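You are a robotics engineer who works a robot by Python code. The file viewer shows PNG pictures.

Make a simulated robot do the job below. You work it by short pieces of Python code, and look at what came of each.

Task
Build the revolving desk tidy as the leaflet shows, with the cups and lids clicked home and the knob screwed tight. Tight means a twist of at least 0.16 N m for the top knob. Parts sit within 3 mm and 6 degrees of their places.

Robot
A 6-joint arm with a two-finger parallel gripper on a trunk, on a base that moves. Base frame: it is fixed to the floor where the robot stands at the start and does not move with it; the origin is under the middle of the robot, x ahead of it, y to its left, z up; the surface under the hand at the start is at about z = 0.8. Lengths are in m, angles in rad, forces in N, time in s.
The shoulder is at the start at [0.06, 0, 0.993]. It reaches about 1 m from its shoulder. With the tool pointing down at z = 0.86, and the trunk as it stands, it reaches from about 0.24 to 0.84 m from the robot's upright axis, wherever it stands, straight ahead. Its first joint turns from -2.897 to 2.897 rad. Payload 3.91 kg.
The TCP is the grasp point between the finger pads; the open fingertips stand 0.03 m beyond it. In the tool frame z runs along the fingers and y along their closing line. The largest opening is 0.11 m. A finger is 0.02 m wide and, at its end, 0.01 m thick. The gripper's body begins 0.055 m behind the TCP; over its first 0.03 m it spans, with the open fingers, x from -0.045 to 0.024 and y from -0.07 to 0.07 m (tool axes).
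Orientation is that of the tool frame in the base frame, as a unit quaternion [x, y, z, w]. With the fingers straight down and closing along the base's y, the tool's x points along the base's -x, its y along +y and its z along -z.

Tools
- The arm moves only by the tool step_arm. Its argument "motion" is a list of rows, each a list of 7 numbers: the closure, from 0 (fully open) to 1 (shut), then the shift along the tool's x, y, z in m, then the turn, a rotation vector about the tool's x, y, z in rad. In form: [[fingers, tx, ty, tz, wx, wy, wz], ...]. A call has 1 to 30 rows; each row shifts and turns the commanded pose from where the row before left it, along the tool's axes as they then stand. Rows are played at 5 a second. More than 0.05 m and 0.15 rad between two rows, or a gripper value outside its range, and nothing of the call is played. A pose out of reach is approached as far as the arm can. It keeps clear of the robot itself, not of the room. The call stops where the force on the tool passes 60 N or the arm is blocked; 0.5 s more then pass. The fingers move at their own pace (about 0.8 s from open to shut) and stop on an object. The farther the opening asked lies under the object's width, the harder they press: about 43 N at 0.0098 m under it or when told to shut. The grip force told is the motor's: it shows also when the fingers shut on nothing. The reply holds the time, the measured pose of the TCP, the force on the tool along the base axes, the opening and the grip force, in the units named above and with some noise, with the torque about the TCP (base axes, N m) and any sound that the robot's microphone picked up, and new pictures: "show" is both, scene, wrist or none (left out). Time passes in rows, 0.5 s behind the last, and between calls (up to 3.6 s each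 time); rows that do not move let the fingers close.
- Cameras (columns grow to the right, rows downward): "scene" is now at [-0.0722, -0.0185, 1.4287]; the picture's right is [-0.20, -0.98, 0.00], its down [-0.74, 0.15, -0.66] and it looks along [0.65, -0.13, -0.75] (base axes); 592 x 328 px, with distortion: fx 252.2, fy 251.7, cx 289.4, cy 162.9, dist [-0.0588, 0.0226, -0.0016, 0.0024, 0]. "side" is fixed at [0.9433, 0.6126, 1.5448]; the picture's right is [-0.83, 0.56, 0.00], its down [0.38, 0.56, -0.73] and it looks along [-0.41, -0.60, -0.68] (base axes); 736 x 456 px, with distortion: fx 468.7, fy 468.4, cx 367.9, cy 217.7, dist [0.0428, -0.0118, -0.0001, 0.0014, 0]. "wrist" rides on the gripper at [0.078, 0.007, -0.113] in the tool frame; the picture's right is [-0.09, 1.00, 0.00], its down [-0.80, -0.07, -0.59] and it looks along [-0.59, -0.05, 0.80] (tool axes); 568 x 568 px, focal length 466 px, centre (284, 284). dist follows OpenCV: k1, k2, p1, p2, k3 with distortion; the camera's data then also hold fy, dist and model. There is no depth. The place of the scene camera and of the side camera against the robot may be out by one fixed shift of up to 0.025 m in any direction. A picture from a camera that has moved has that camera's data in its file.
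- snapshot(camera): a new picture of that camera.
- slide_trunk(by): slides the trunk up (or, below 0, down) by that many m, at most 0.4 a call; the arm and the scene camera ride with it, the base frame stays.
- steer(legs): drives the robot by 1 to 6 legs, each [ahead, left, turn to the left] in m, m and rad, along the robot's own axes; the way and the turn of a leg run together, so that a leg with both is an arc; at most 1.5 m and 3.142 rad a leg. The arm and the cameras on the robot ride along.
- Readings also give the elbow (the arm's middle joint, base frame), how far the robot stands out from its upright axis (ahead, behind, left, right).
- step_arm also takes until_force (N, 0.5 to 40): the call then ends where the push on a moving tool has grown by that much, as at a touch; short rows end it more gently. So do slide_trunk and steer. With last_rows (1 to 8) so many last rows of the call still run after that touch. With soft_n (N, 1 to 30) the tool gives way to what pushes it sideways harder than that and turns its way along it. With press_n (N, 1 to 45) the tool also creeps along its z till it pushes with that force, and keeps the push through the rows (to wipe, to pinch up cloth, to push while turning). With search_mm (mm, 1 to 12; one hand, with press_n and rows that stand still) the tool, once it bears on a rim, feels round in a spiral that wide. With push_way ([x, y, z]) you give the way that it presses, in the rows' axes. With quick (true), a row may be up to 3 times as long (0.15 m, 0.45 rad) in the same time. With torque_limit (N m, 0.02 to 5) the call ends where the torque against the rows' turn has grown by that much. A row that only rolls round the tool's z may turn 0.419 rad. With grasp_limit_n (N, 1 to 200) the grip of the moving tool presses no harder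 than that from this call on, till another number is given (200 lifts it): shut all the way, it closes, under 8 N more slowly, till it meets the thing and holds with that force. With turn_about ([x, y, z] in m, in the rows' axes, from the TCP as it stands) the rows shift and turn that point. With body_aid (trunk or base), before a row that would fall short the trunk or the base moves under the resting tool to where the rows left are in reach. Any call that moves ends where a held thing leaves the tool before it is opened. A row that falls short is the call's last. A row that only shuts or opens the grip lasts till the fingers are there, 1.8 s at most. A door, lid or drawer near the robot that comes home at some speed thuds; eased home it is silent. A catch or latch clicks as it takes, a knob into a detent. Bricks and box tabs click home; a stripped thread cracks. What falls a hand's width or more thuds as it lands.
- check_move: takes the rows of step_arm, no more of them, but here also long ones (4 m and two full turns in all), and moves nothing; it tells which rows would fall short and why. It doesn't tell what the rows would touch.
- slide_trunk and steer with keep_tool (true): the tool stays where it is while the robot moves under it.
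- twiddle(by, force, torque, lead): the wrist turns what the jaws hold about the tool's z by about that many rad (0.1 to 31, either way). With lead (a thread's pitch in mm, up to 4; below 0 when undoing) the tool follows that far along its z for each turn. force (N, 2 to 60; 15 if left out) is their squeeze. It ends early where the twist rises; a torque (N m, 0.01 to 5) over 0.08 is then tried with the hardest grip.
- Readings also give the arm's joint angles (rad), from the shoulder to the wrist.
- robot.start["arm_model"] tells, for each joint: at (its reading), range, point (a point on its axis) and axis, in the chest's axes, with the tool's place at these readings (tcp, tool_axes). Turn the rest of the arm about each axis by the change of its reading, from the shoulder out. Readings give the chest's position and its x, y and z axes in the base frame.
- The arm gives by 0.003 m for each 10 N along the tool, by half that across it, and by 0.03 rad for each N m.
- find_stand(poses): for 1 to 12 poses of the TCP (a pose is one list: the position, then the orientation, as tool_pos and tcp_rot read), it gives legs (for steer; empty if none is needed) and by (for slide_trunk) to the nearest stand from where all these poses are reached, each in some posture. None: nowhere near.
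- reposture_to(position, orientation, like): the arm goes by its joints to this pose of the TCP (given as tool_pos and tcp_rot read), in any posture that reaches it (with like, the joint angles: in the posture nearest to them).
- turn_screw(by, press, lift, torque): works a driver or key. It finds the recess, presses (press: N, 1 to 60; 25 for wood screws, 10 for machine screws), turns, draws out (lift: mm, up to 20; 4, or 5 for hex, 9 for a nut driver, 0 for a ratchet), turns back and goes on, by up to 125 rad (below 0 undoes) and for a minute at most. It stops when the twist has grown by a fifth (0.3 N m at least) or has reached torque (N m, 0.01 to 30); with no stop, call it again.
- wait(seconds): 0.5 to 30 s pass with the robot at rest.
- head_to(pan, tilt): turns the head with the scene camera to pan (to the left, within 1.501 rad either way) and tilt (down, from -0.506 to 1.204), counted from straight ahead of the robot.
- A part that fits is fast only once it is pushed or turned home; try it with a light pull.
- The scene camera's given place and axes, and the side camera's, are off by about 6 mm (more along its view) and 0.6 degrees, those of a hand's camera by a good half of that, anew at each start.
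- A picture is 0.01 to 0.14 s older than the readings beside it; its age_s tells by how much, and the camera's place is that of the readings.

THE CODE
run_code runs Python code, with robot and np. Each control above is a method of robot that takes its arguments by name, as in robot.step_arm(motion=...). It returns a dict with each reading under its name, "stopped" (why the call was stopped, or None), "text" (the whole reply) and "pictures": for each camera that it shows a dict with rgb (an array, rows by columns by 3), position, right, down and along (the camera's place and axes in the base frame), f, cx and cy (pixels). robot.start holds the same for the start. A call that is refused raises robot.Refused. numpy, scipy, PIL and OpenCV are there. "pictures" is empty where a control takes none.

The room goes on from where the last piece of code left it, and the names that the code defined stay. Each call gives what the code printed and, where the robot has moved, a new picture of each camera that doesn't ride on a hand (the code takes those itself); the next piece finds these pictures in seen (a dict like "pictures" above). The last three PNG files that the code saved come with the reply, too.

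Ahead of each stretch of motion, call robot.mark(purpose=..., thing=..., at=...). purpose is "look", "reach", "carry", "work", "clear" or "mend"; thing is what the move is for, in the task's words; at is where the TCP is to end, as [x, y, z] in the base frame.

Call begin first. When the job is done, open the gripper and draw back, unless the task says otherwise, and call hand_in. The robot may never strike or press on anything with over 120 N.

Request:
begin()

```text
The code runs in /workdir/runs/start0.
clock: 0.0
tool_pos: [0.5247, 0.2894, 1.0746]
tcp_rot: [-0.001, 1.0, 0.0, 0.0]
ft_force: [0.0, 0.2, -0.5]
moment: [0.0, -0.03, 0.0]
finger_gap: 0.1101
gripper_force: 0.1
joint angles: [-0.675, 0.576, 0.0, 1.136, 0.0, 1.429, 0.675]
elbow: [0.211, 0.1192, 1.381]
trunk travel left (down, up): [-0.408, 0.132]
robot x, y, heading: [0.0018, -0.0009, -0.001]
stands out: [0.575, 0.28, 0.39, 0.28]
chest position: [0.0015, 0.0005, 0.9928]
chest axes: [[1.0, 0.0, -0.0009], [0.0, 1.0, -0.001], [0.0009, 0.001, 1.0]]
head pan, tilt: [-0.204, 0.85]
at 0 s; pictures: scene, side
```

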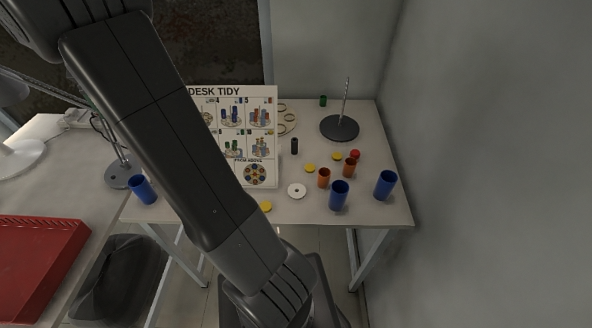

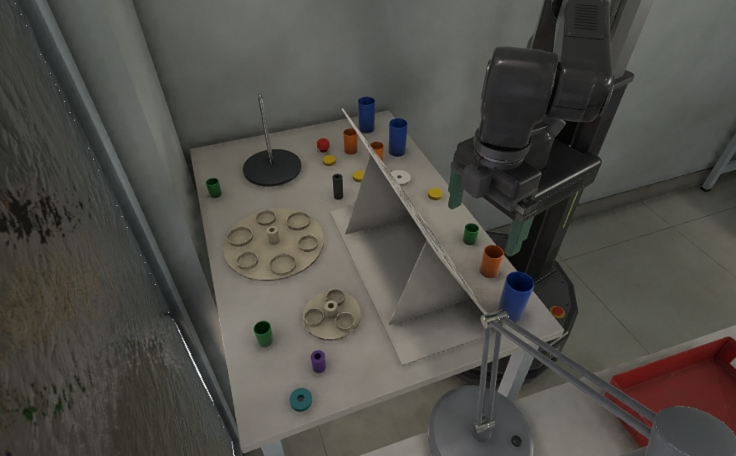

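```python
from PIL import Image
import cv2, json
print(robot.start.keys())
print(robot.start['text'])
print(robot.start['arm_model'])
P = {}
for c in ['scene','side','wrist']:
    r = robot.snapshot(camera=c)
    P[c] = r['pictures'][c]
    print(c, {k:v for k,v in P[c].items() if k!='rgb'})
def sv(img,name,s=1,box=None):
    if isinstance(img,dict): img=img['rgb']
    if box is not None:
        img=img[box[1]:box[3],box[0]:box[2]]
    im=Image.fromarray(np.asarray(img).astype(np.uint8))
    im=im.resize((int(im.width*s),int(im.height*s)),Image.LANCZOS)
    im.save(name)
sv(P['scene'],'a.png',4,(110,60,430,240))
sv(P['side'],'b.png',3,(170,70,590,440))
sv(P['wrist'],'c.png',1.5)
```

```text
dict_keys(['stopped', 'text', 'clock', 'tool_pos', 'tcp_rot', 'ft_force', 'moment', 'finger_gap', 'gripper_force', 'joint angles', 'elbow', 'trunk travel left (down, up)', 'robot x, y, heading', 'stands out', 'chest position', 'chest axes', 'head pan, tilt', 'pictures', 'arm_model'])
clock: 0.0
tool_pos: [0.5247, 0.2894, 1.0746]
tcp_rot: [-0.001, 1.0, 0.0, 0.0]
ft_force: [0.0, 0.2, -0.5]
moment: [0.0, -0.03, 0.0]
finger_gap: 0.1101
gripper_force: 0.1
joint angles: [-0.675, 0.576, 0.0, 1.136, 0.0, 1.429, 0.675]
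elbow: [0.211, 0.1192, 1.381]
trunk travel left (down, up): [-0.408, 0.132]
robot x, y, heading: [0.0018, -0.0009, -0.001]
stands out: [0.575, 0.28, 0.39, 0.28]
chest position: [0.0015, 0.0005, 0.9928]
chest axes: [[1.0, 0.0, -0.0009], [0.0, 1.0, -0.001], [0.0009, 0.001, 1.0]]
head pan, tilt: [-0.204, 0.85]
{'at': [-0.67544, 0.57596, 0.0, 1.13551, 0.0, 1.42995, 0.67544], 'range': [[-2.86234, 2.86234], [-1.46608, 2.05949], [0.0, 0.0], [0.03491, 2.6529], [-2.86234, 2.86234], [-2.00713, 2.00713], [-3.00197, 3.00197]], 'point': [[0.0592, -0.0008, -0.1798], [0.0591, -0.001, 0.0002], [0.1138, 0.0428, 0.1085], [0.2088, 0.1188, 0.3883], [0.2924, 0.1858, 0.3228], [0.5223, 0.2865, 0.2888], [0.5223, 0.2866, 0.2188]], 'axis': [[0.0009, 0.001, -1.0], [-0.6252, 0.7805, 0.0002], [0.0, 0.0, 0.0], [-0.6252, 0.7805, 0.0002], [0.7729, 0.6192, -0.1389], [-0.6252, 0.7804, 0.0001], [0.001, 0.001, -1.0]], 'slides': [False, False, False, False, False, False, False], 'tcp': [0.5225, 0.2867, 0.0838], 'tool_axes': [[-1.0, 0.0, -0.001], [0.0, 1.0, 0.001], [0.001, 0.001, -1.0]]}
scene {'position': array([-0.0722, -0.0185,  1.4287]), 'right': array([-0.2026, -0.9793,  0.0012]), 'down': array([-0.7362,  0.1515, -0.6596]), 'along': array([ 0.6457, -0.1345, -0.7517]), 'f': 252.2, 'cx': 289.4, 'cy': 162.9, 'fy': 251.7, 'dist': array([-0.0588,  0.0226, -0.0016,  0.0024,  0.    ]), 'model': 'radial', 'age_s': 0.093}
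side {'position': array([0.9433, 0.6126, 1.5448]), 'right': array([-0.8264,  0.5631,  0.    ]), 'down': array([ 0.3848,  0.5648, -0.73  ]), 'along': array([-0.4111, -0.6033, -0.6834]), 'f': 468.7, 'cx': 367.9, 'cy': 217.7, 'fy': 468.4, 'dist': array([ 0.0428, -0.0118, -0.0001,  0.0014,  0.    ]), 'model': 'radial', 'age_s': 0.096}
wrist {'position': array([0.4461, 0.2964, 1.1899]), 'right': array([ 8.810e-02,  9.961e-01, -1.000e-04]), 'down': array([ 0.8006, -0.0707,  0.5951]), 'along': array([ 0.5927, -0.0526, -0.8036]), 'f': 466.5, 'cx': 284.0, 'cy': 284.0, 'age_s': 0.118}
at 0 s; pictures: a.png, b.png, c.png
```

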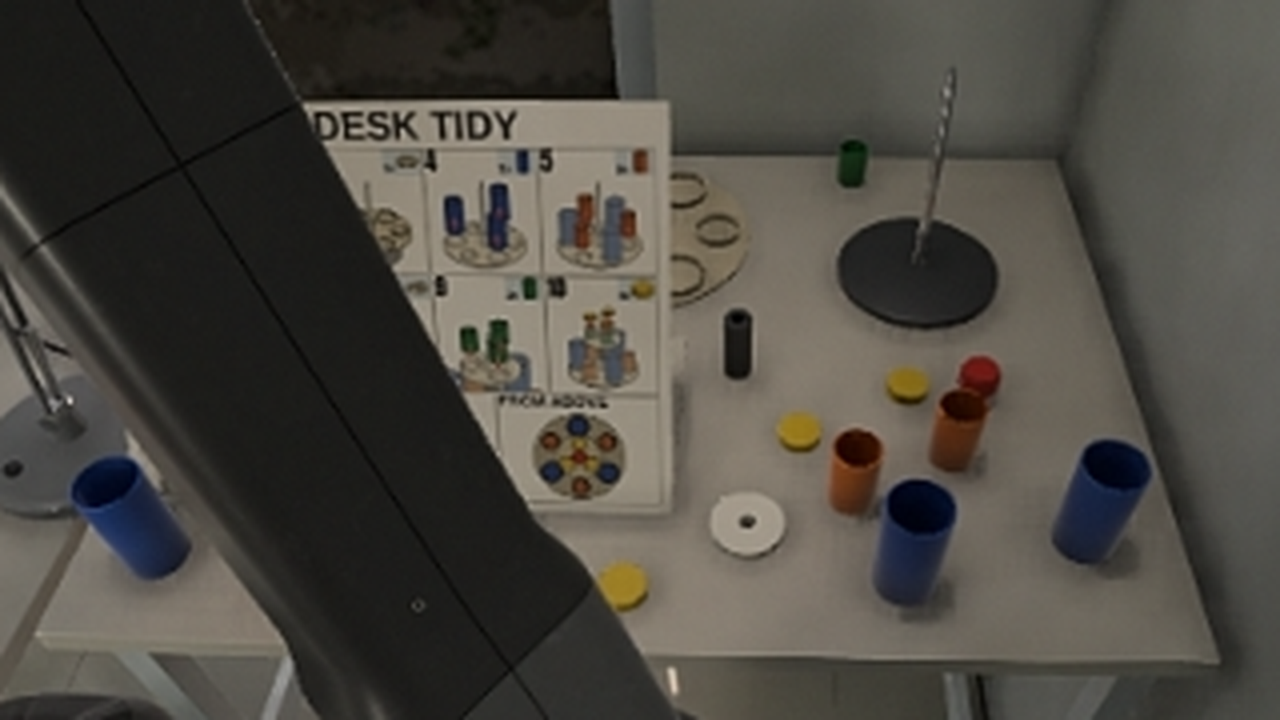

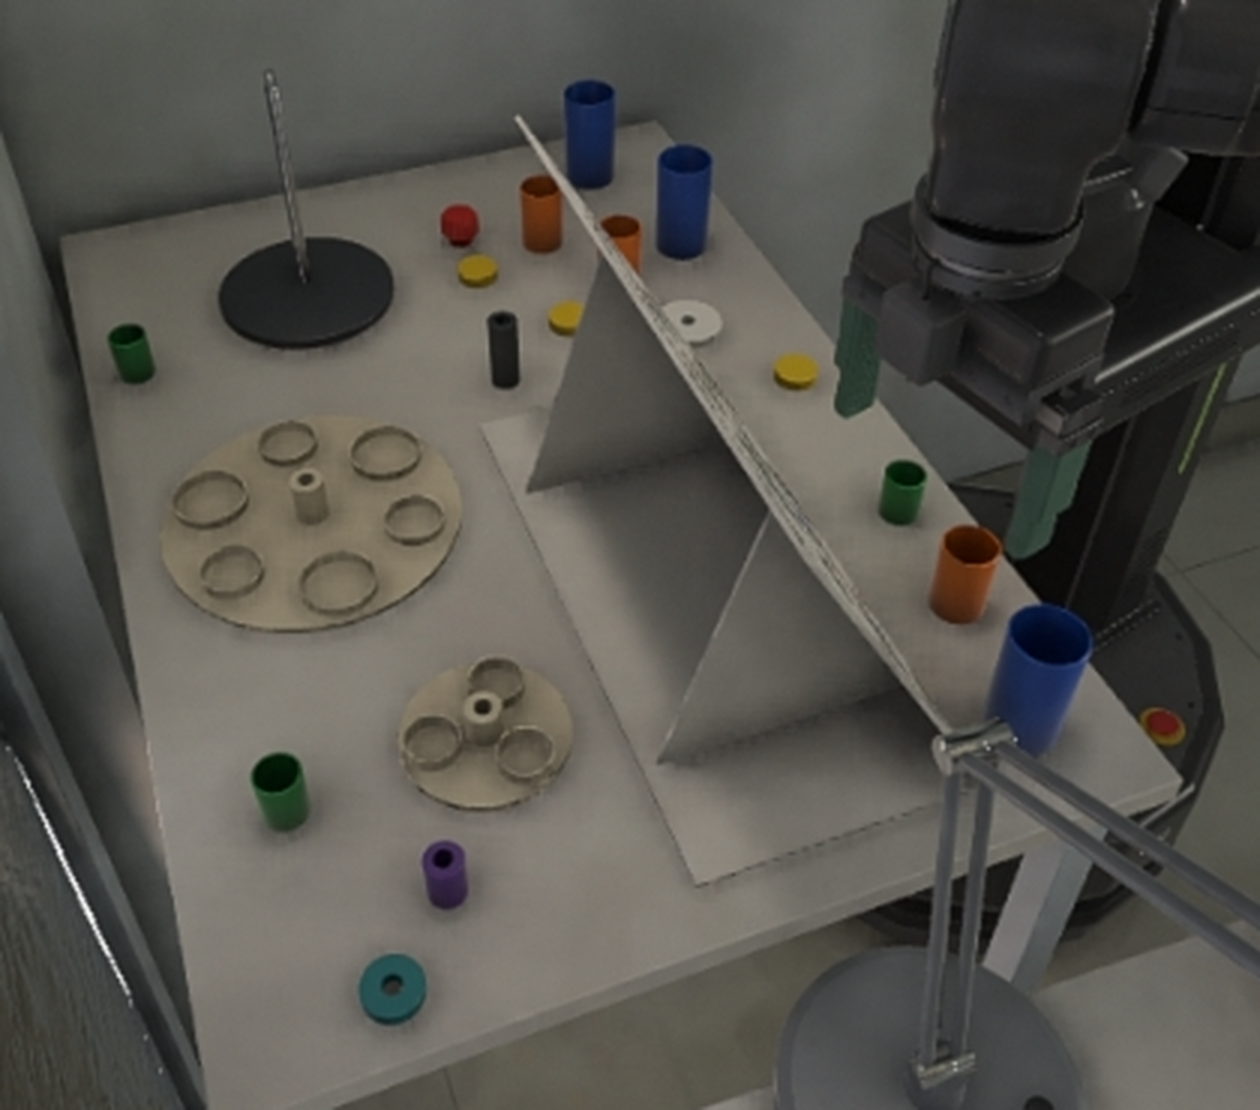

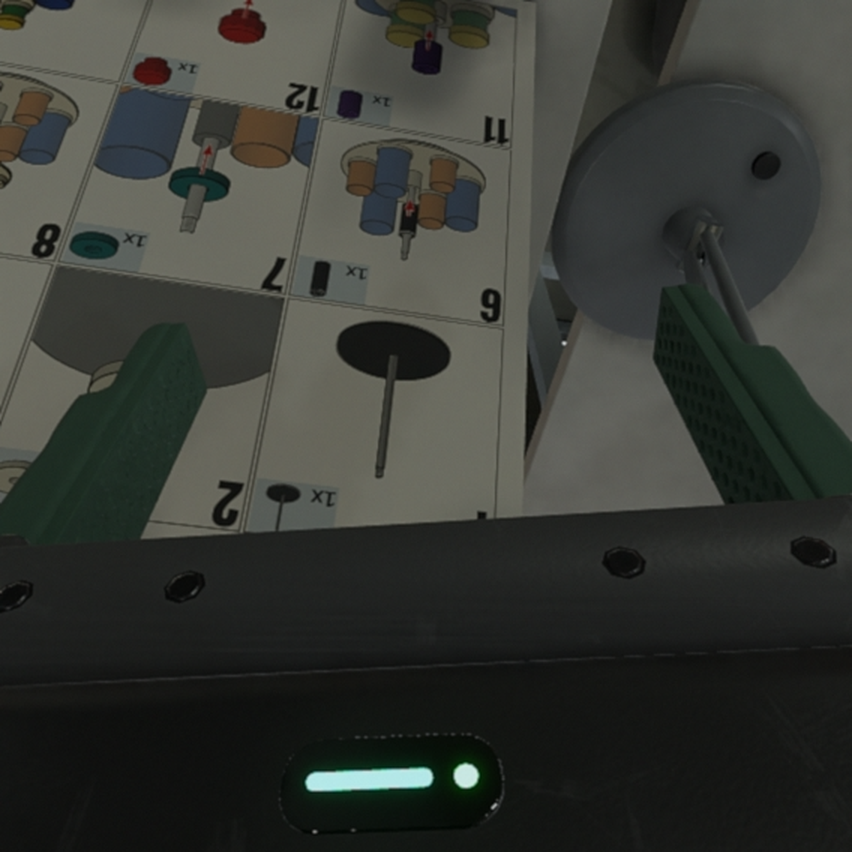

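```python
from scipy.spatial.transform import Rotation as Ro
from scipy.optimize import least_squares
np.set_printoptions(precision=4,suppress=True,linewidth=160)
def Kd(p):
    K=np.array([[p['f'],0,p['cx']],[0,p.get('fy',p['f']),p['cy']],[0,0,1.]])
    d=np.array(p.get('dist',np.zeros(5)),float)
    return K,d
def Rc(p):
    M=np.array([p['right'],p['down'],p['along']],float)
    U,_,Vt=np.linalg.svd(M); return U@Vt
def ray(p,uv):
    K,d=Kd(p)
    n=cv2.undistortPoints(np.array(uv,float).reshape(-1,1,2),K,d).reshape(-1,2)
    v=np.c_[n,np.ones(len(n))]@Rc(p)
    v/=np.linalg.norm(v,axis=1)[:,None]
    return v[0] if np.ndim(uv)==1 else v
def onz(p,uv,z):
    v=ray(p,uv); o=np.array(p['position'])
    t=(z-o[2])/v[...,2]
    return o+v*np.asarray(t)[...,None]
def proj(p,X):
    K,d=Kd(p); X=np.array(X,float)
    Y=(X.reshape(-1,3)-p['position'])@Rc(p).T
    uv,_=cv2.projectPoints(Y,np.zeros(3),np.zeros(3),K,d)
    uv=uv.reshape(-1,2)
    return uv[0] if X.ndim==1 else uv
def tri(obs):
    A=np.zeros((3,3));b=np.zeros(3)
    for p,uv in obs:
        v=ray(p,uv);M=np.eye(3)-np.outer(v,v);A+=M;b+=M@p['position']
    X=np.linalg.solve(A,b)
    e=[np.linalg.norm(np.cross(X-p['position'],ray(p,uv))) for p,uv in obs]
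    return X,np.array(e)
def avg(c,n=8):
    ps=[robot.snapshot(camera=c) for i in range(n)]
    p=dict(ps[-1]['pictures'][c]); p['rgb']=np.mean([q['pictures'][c]['rgb'].astype(float) for q in ps],0)
    p['reply']={k:v for k,v in ps[-1].items() if k!='pictures'}
    return p
S0=avg('scene');D0=avg('side');W0=avg('wrist')
print(W0['reply'])
sa=lambda u,v:(110+(u+.5)/4-.5,60+(v+.5)/4-.5)
sb=lambda u,v:(170+(u+.5)/3-.5,70+(v+.5)/3-.5)
pairs={'rodtop':((951,70),(269,73)),'rodbot':((918,260),(304,281)),'blacktop':((738,316),(502,319)),'white':((748,521),(688,320)),
'y1':((622,582),(795,368)),'y3':((907,381),(477,267)),'blue1top':((918,506),(685,157)),'blue2top':((1114,464),(589,92)),'or2top':((962,407),(540,186)),
'blue3top':((106,483),(1049,634)),'greentop':((852,146),(128,335)),'leafTR':((668,101),(518,118)),'tabFR':((1057,158),(62,237)),'tabNR':((1218,660),(657,122)),'tabNL':((38,633),(1180,783)),'red':((980,372),(459,218))}
for k,(a,b) in pairs.items():
    print(k,*tri([(S0,sa(*a)),(D0,sb(*b))]))
w=np.clip(W0['rgb']*1.9,0,255)[::-1,::-1]
sv(w,'c.png',3,(200,200,568,568))
sv(np.clip(S0['rgb']*1.4,0,255),'a.png',9,(180,80,290,195))
```

```text
{'stopped': None, 'text': 'taken', 'taken': ''}
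rodtop [ 0.596  -0.3418  1.0148] [0.0018 0.0018]
rodbot [ 0.5975 -0.3444  0.8184] [0.0031 0.0031]
blacktop [ 0.5119 -0.1538  0.8622] [0.003 0.003]
white [ 0.3484 -0.1255  0.8077] [0.004 0.004]
y1 [ 0.315  -0.0256  0.8075] [0.0038 0.0038]
y3 [ 0.4588 -0.2874  0.811 ] [0.0034 0.0034]
blue1top [ 0.2809 -0.2235  0.8924] [0.0023 0.0023]
blue2top [ 0.2862 -0.365   0.8925] [0.0032 0.0032]
or2top [ 0.383  -0.2987  0.8603] [0.0023 0.0023]
blue3top [0.4165 0.3163 0.8833] [0.0035 0.0035]
greentop [ 0.7556 -0.3262  0.8413] [0.0024 0.0024]
leafTR [ 0.5172 -0.1052  1.0637] [0.0015 0.0015]
tabFR [ 0.7427 -0.5524  0.8029] [0.0049 0.0049]
tabNR [ 0.1713 -0.4144  0.8017] [0.0058 0.0058]
tabNL [0.3659 0.3998 0.789 ] [0.0056 0.0056]
red [ 0.4434 -0.3432  0.8258] [0.0034 0.0034]
at 0 s; pictures: c.png, a.png
```

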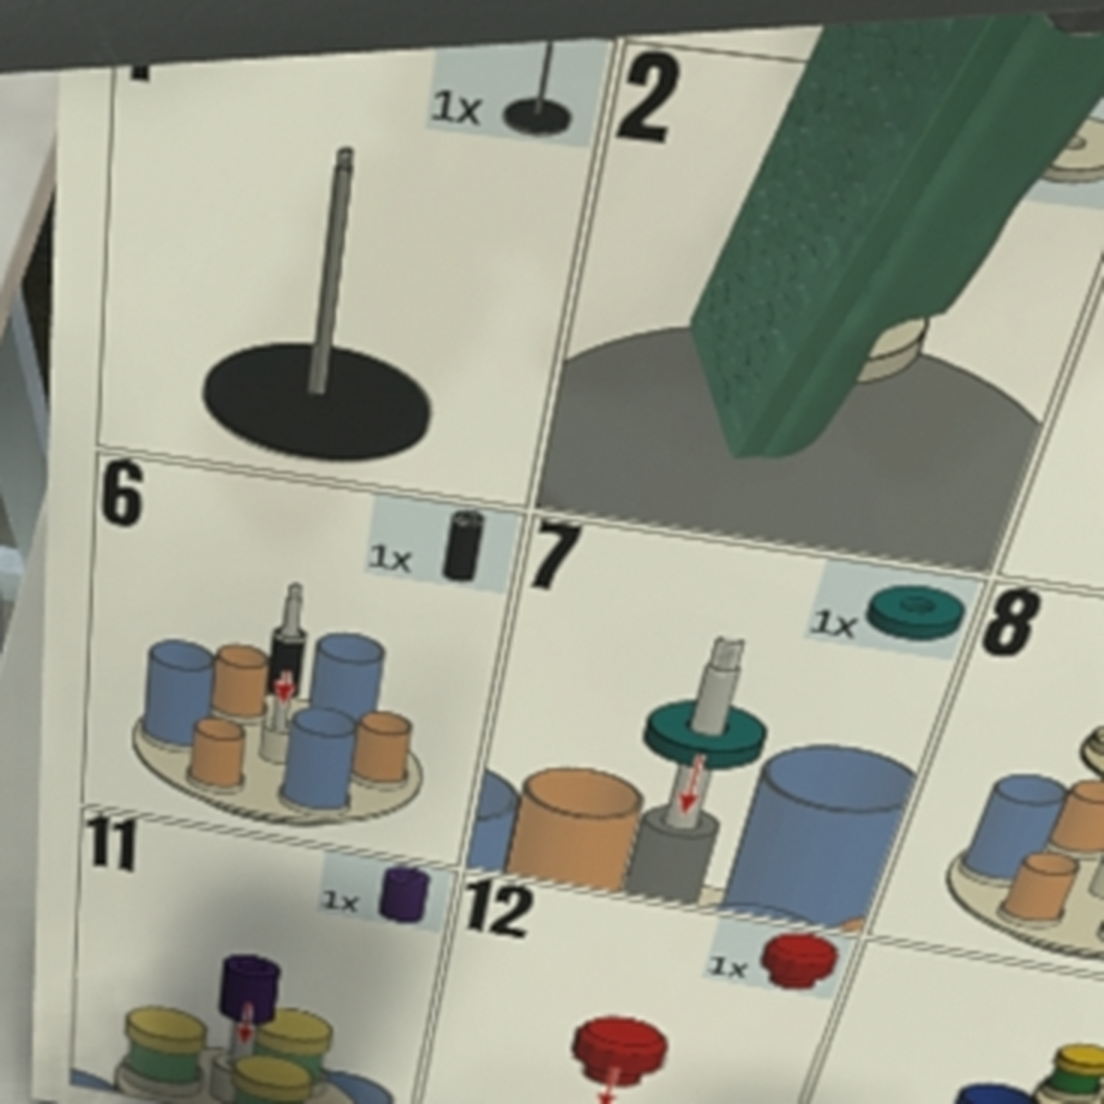

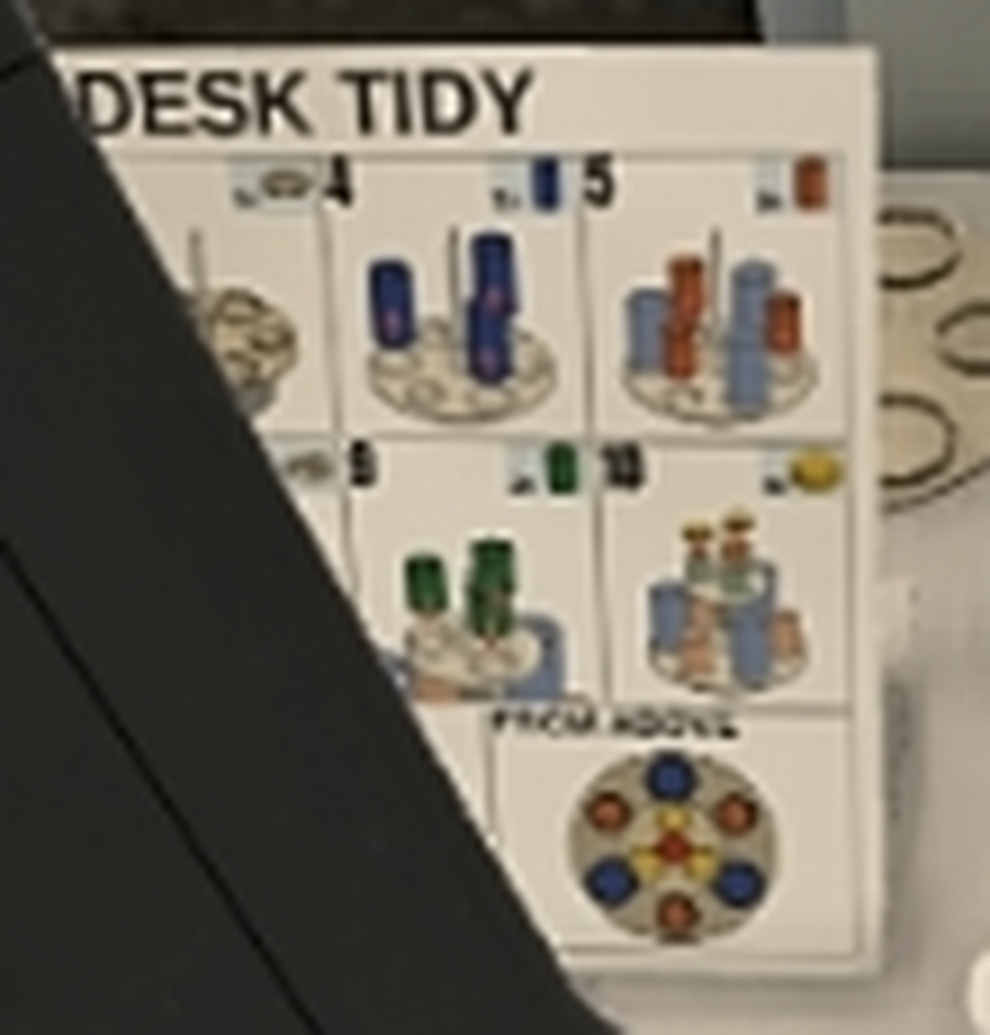

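```python
AM=robot.start['arm_model']
q0=np.array(AM['at']);PT=np.array(AM['point']);AX=np.array(AM['axis']);RG=np.array(AM['range'])
T0=np.array(AM['tcp']);R0=np.array(AM['tool_axes']).T
ST={k:v for k,v in robot.start.items() if k not in('pictures','arm_model')}
def chest():
    return np.array(ST['chest position']),np.array(ST['chest axes']).T
def fk(q,ch=None):
    cp,cR=chest() if ch is None else ch
    R=np.eye(3);t=np.zeros(3);pts=[]
    for i in range(7):
        pts.append(R@PT[i]+t)
        if i==2: continue
        Ri=Ro.from_rotvec(AX[i]/np.linalg.norm(AX[i])*(q[i]-q0[i])).as_matrix()
        t=t+R@(PT[i]-Ri@PT[i]);R=R@Ri
    return cp+cR@(R@T0+t),cR@R@R0,cp+np.array(pts)@cR.T
IDX=[0,1,3,4,5,6]
def ik(p,R,qi,ch=None):
    def f(x):
        q=np.zeros(7);q[IDX]=x
        a,b,_=fk(q,ch)
        return np.r_[a-p,0.3*Ro.from_matrix(b@R.T).as_rotvec()]
    s=least_squares(f,np.array(qi)[IDX],method='lm')
    q=np.zeros(7);q[IDX]=s.x
    return q,np.linalg.norm(s.fun)
RD=np.diag([-1.,1,-1])
def ori(yaw,lean=0):
    # yaw (deg) about base z from default; lean (deg)>0: wrist goes to the tool's -x side (camera above)
    return Ro.from_euler('z',yaw,degrees=True).as_matrix()@RD@Ro.from_euler('y',lean,degrees=True).as_matrix()
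print(ori(90,50))
print(fk(np.array(ST['joint angles']))[0])
for k,(uv,z) in {'bigtray_hubtop':((306,480),0.84),'bigtray_hubbot':((312,513),0.806),'small_hubtop':((482,707),0.84),'green_far_left':((278,773),0.84),'purple':((443,858),0.835),'teal':((392,985),0.808),'green_near':((905,475),0.84),'orange_left':((971,547),0.86),
 'leafTL':((950,735),1.06),'standRR':((482,427),0.803),'standRL':((697,882),0.803),'lampjoint':((970,748),1.1),'tabFLish':((207,1108),0.8)}.items():
    print(k,onz(D0,sb(*uv),z))
print(onz(S0,sa(672,512),0.805),onz(S0,sa(857,447),0.86),onz(S0,sa(799,428),0.81))
sv(np.clip(D0['rgb']*1.6,0,255),'b.png',4,(420,0,680,300))
sv(np.clip(D0['rgb']*1.5,0,255),'a.png',2)
sv(np.clip(S0['rgb']*1.5,0,255),'c.png',2.5)
```

```text
[[-0.     -1.     -0.    ]
 [-0.6428  0.     -0.766 ]
 [ 0.766   0.     -0.6428]]
[0.5242 0.2871 1.0757]
bigtray_hubtop [ 0.7106 -0.0945  0.84  ]
bigtray_hubbot [ 0.7109 -0.0949  0.806 ]
small_hubtop [0.7086 0.1459 0.84  ]
green_far_left [0.8312 0.1189 0.84  ]
purple [0.7779 0.2187 0.835 ]
teal [0.8321 0.2544 0.808 ]
green_near [0.3543 0.142  0.84  ]
orange_left [0.3826 0.2296 0.86  ]
leafTL [0.6296 0.4117 1.06  ]
standRR [ 0.5589 -0.108   0.803 ]
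standRL [0.6568 0.2968 0.803 ]
lampjoint [0.6535 0.4367 1.1   ]
tabFLish [0.9394 0.2542 0.8   ]
[ 0.3729 -0.0749  0.805 ] [ 0.3638 -0.212   0.86  ] [ 0.4306 -0.189   0.81  ]
at 0 s; pictures: b.png, a.png, c.png
```

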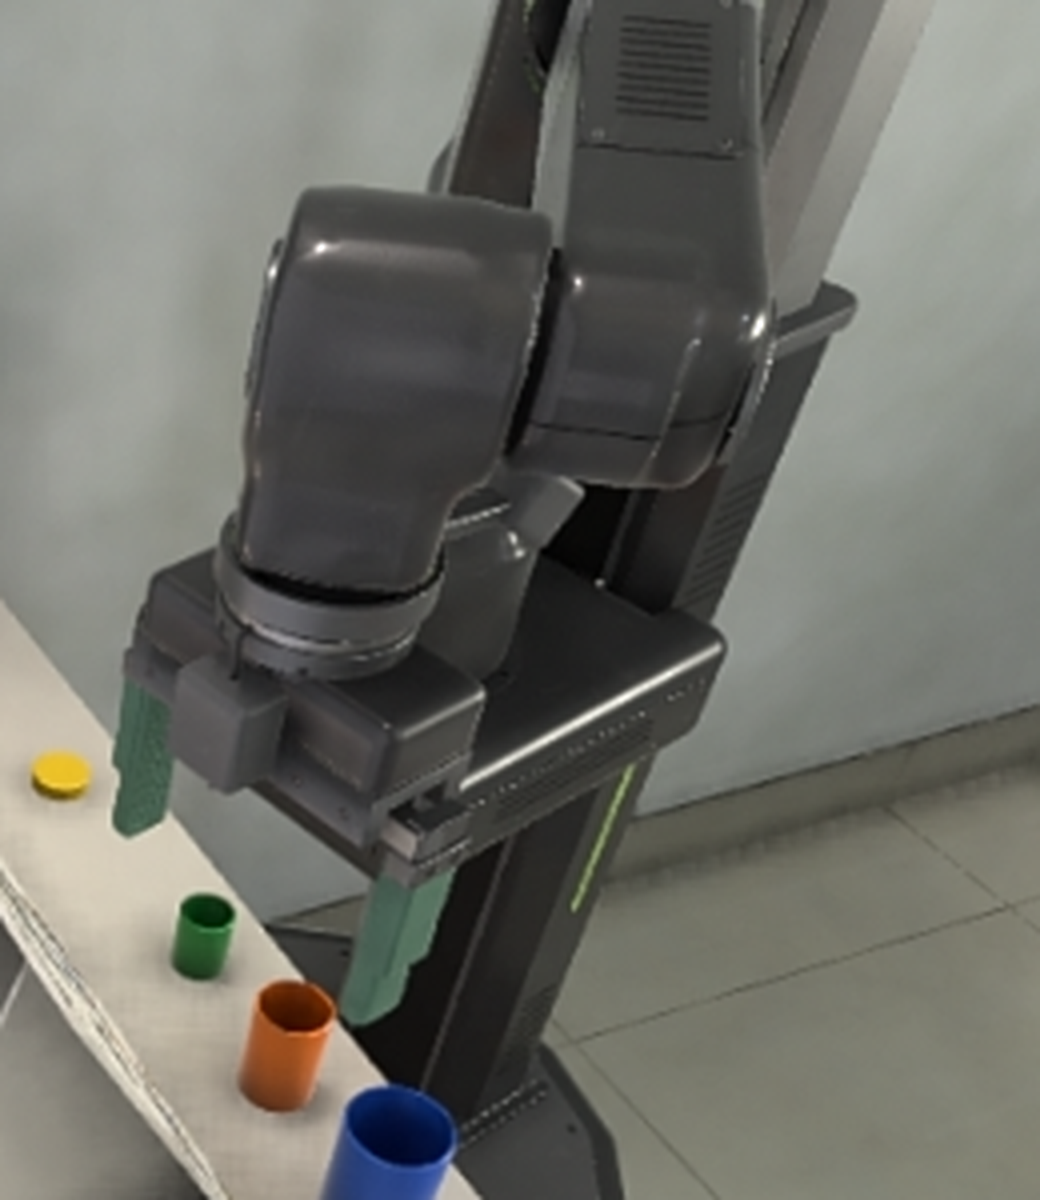

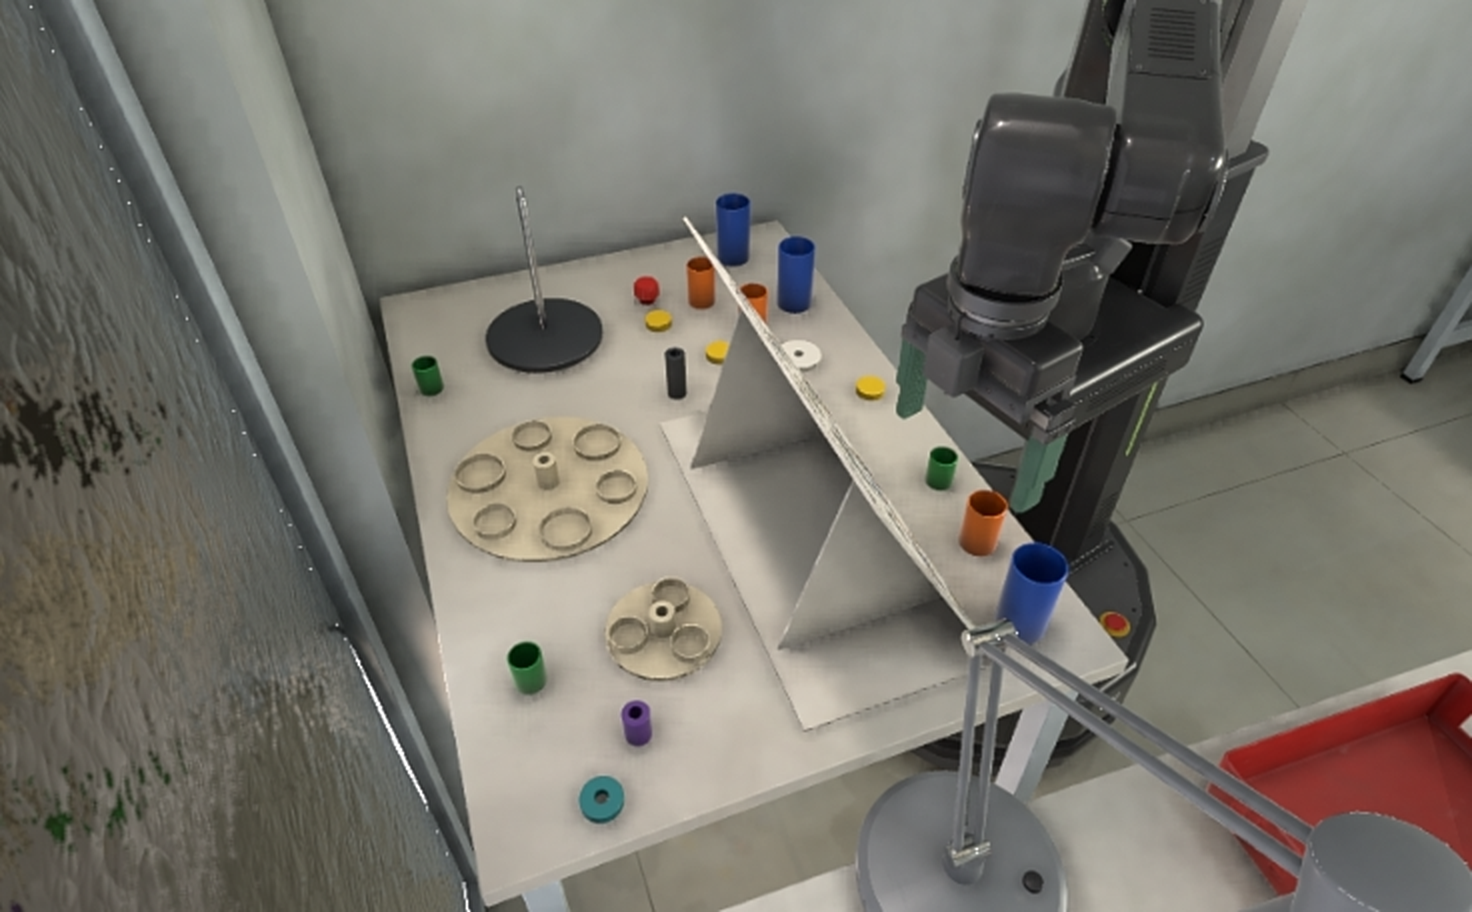

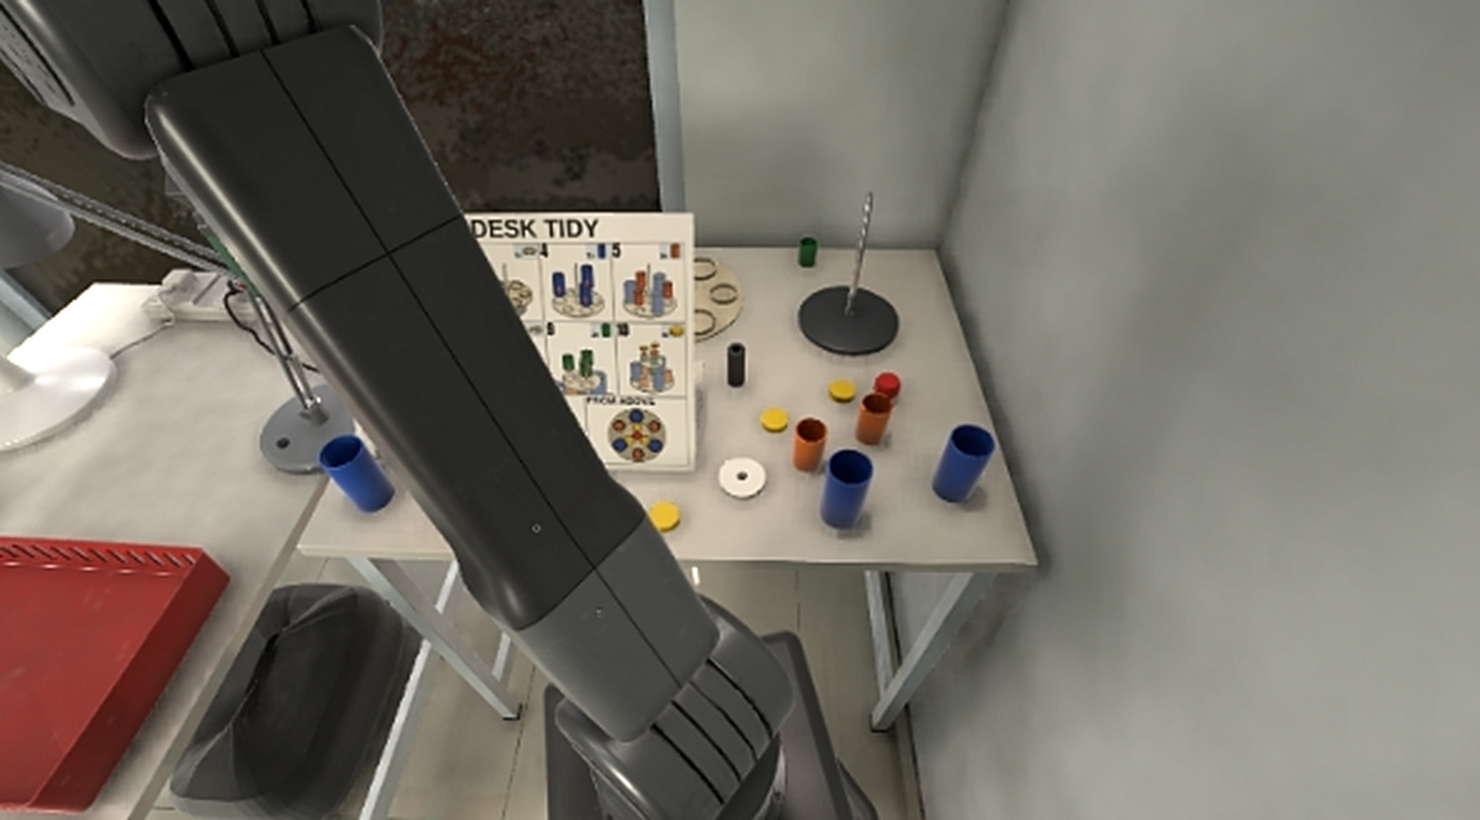

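```python
def linkT(q,ch=None):
    cp,cR=chest() if ch is None else ch
    R=np.eye(3);t=np.zeros(3);out=[]
    for i in range(7):
        if i!=2:
            Ri=Ro.from_rotvec(AX[i]/np.linalg.norm(AX[i])*(q[i]-q0[i])).as_matrix()
            t=t+R@(PT[i]-Ri@PT[i]);R=R@Ri
        out.append((cR@R,cp+cR@t))
    return out
nL=AX[1]/np.linalg.norm(AX[1])
def frame(zdir):
    z=np.array(zdir,float);z/=np.linalg.norm(z);return np.c_[np.cross(nL,z),nL,z]
# name, link, origin, axes, lo, hi
BOX=[('upper',1,PT[1],frame(PT[2]-PT[1]),(-0.075,-0.06,0.0),(0.055,0.06,0.47)),
('elbow',3,PT[3],frame(AX[4]),(-0.06,-0.05,-0.06),(0.09,0.13,0.12)),
('fore1',4,PT[4],frame(AX[4]),(-0.048,-0.048,0),(0.048,0.085,0.15)),
('fore2',4,PT[4],frame(AX[4]),(-0.045,0.03,0.12),(0.045,0.105,0.295)),
('wrist',5,PT[5],frame(AX[6]),(-0.042,-0.04,-0.045),(0.042,0.04,0.1)),
('body',6,T0,R0,(-0.026,-0.066,-0.115),(0.026,0.066,-0.058)),
('plug',6,T0,R0,(-0.046,-0.02,-0.105),(-0.02,0.02,-0.06)),
('cam',6,T0,R0,(0.03,-0.018,-0.15),(0.105,0.032,-0.1))]
def boxes(q,gap=0.11,ch=None):
    L=linkT(q,ch);out=[]
    B=BOX+[('f1',6,T0,R0,(-0.01,gap/2,-0.058),(0.01,gap/2+0.014,0.03)),('f2',6,T0,R0,(-0.01,-gap/2-0.014,-0.058),(0.01,-gap/2,0.03))]
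    for n,l,o,A,lo,hi in B:
        R,t=L[l];out.append((n,R@o+t,R@A,np.array(lo),np.array(hi)))
    return out
import itertools
def overlay(p,q,s=2,gap=0.11,gain=1.5):
    im=cv2.resize(np.clip(p['rgb']*gain,0,255).astype(np.uint8),None,fx=s,fy=s,interpolation=cv2.INTER_CUBIC)
    for k,(n,o,A,lo,hi) in enumerate(boxes(q,gap)):
        C=np.array([[ (lo,hi)[b[j]][j] for j in range(3)] for b in itertools.product((0,1),repeat=3)])@A.T+o
        if ((C-p['position'])@p['along']).min()<0.05: continue
        uv=((proj(p,C)+.5)*s).astype(int)
        col=[(255,0,0),(0,255,0),(0,128,255),(255,255,0),(255,0,255),(0,255,255)][k%6]
        for i in range(8):
            for j in (1,2,4):
                if not i&j: cv2.line(im,tuple(map(int,uv[i])),tuple(map(int,uv[i|j])),col,1)
    return im
sv(overlay(D0,np.array(ST['joint angles']),4),'b.png',1,(1680,0,2720,1200))
sv(overlay(S0,np.array(ST['joint angles']),2),'a.png')
def curpose():
    return np.array(ST['tool_pos']),Ro.from_quat(ST['tcp_rot']).as_matrix()
def longrows(poses,g=0,start=None):
    p,R=curpose() if start is None else start;rows=[]
    for p2,R2 in poses:
        p2=np.array(p2,float)
        rows.append([g,*(R.T@(p2-p)),*Ro.from_matrix(R.T@R2).as_rotvec()]);p,R=p2,R2
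    return [[float(x) for x in r] for r in rows]
wash=np.array([0.348,-0.1255,0.805])
for yaw in (130,150,-190):
  for lean in (35,45):
    R=ori(yaw,lean);p=wash-R@np.array([-0.007,0,0.026])
    r=robot.check_move(motion=longrows([((0.38,0.05,1.12),ori(yaw/3)),((0.35,-0.12,1.1),ori(yaw*2/3)),(p+[0,0,.1],R),(p,R)]))
    print(yaw,lean,r['text'])
R=ori(-15,-38);p=wash-R@np.array([0.007,0,0.026])
print(robot.check_move(motion=longrows([((0.38,0.05,1.12),ori(0)),(p+[0,0,.1],R),(p,R)])))
```

```text
130 35 would fall short: row 3, 4 (row 3: the arm would meet the robot's body; short by 0.005 m and 0.017 rad; another posture of the arm reaches the last pose; with body_aid the robot looks for a place from which the rows are in reach)
130 45 would fall short: row 3, 4 (row 3: the arm would meet the robot's body; short by 0.026 m and 0.157 rad; another posture of the arm reaches the last pose; with body_aid the robot looks for a place from which the rows are in reach)
150 35 would fall short: row 3, 4 (row 3: the arm can't take that pose from this posture; short by 0.02 m and 0.122 rad; another posture of the arm reaches the last pose; with body_aid the robot looks for a place from which the rows are in reach)
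150 45 would fall short: row 3, 4 (row 3: the arm would meet the robot's body; short by 0.04 m and 0.262 rad; another posture of the arm reaches the last pose; with body_aid the robot looks for a place from which the rows are in reach)
-190 35 every row is in reach
-190 45 every row is in reach
{'stopped': None, 'text': "would fall short: row 2, 3 (row 2: the arm can't take that pose from this posture; short by 0.037 m and 0.105 rad; the last pose is in reach with the trunk moved by -0.05 m; with body_aid the robot looks for a place from which the rows are in reach)", 'would fall short': "row 2, 3 (row 2: the arm can't take that pose from this posture; short by 0.037 m and 0.105 rad; the last pose is in reach with the trunk moved by -0.05 m; with body_aid the robot looks for a place from which the rows are in reach)", 'pictures': {}}
at 0 s; pictures: scene, side, b.png, a.png
```

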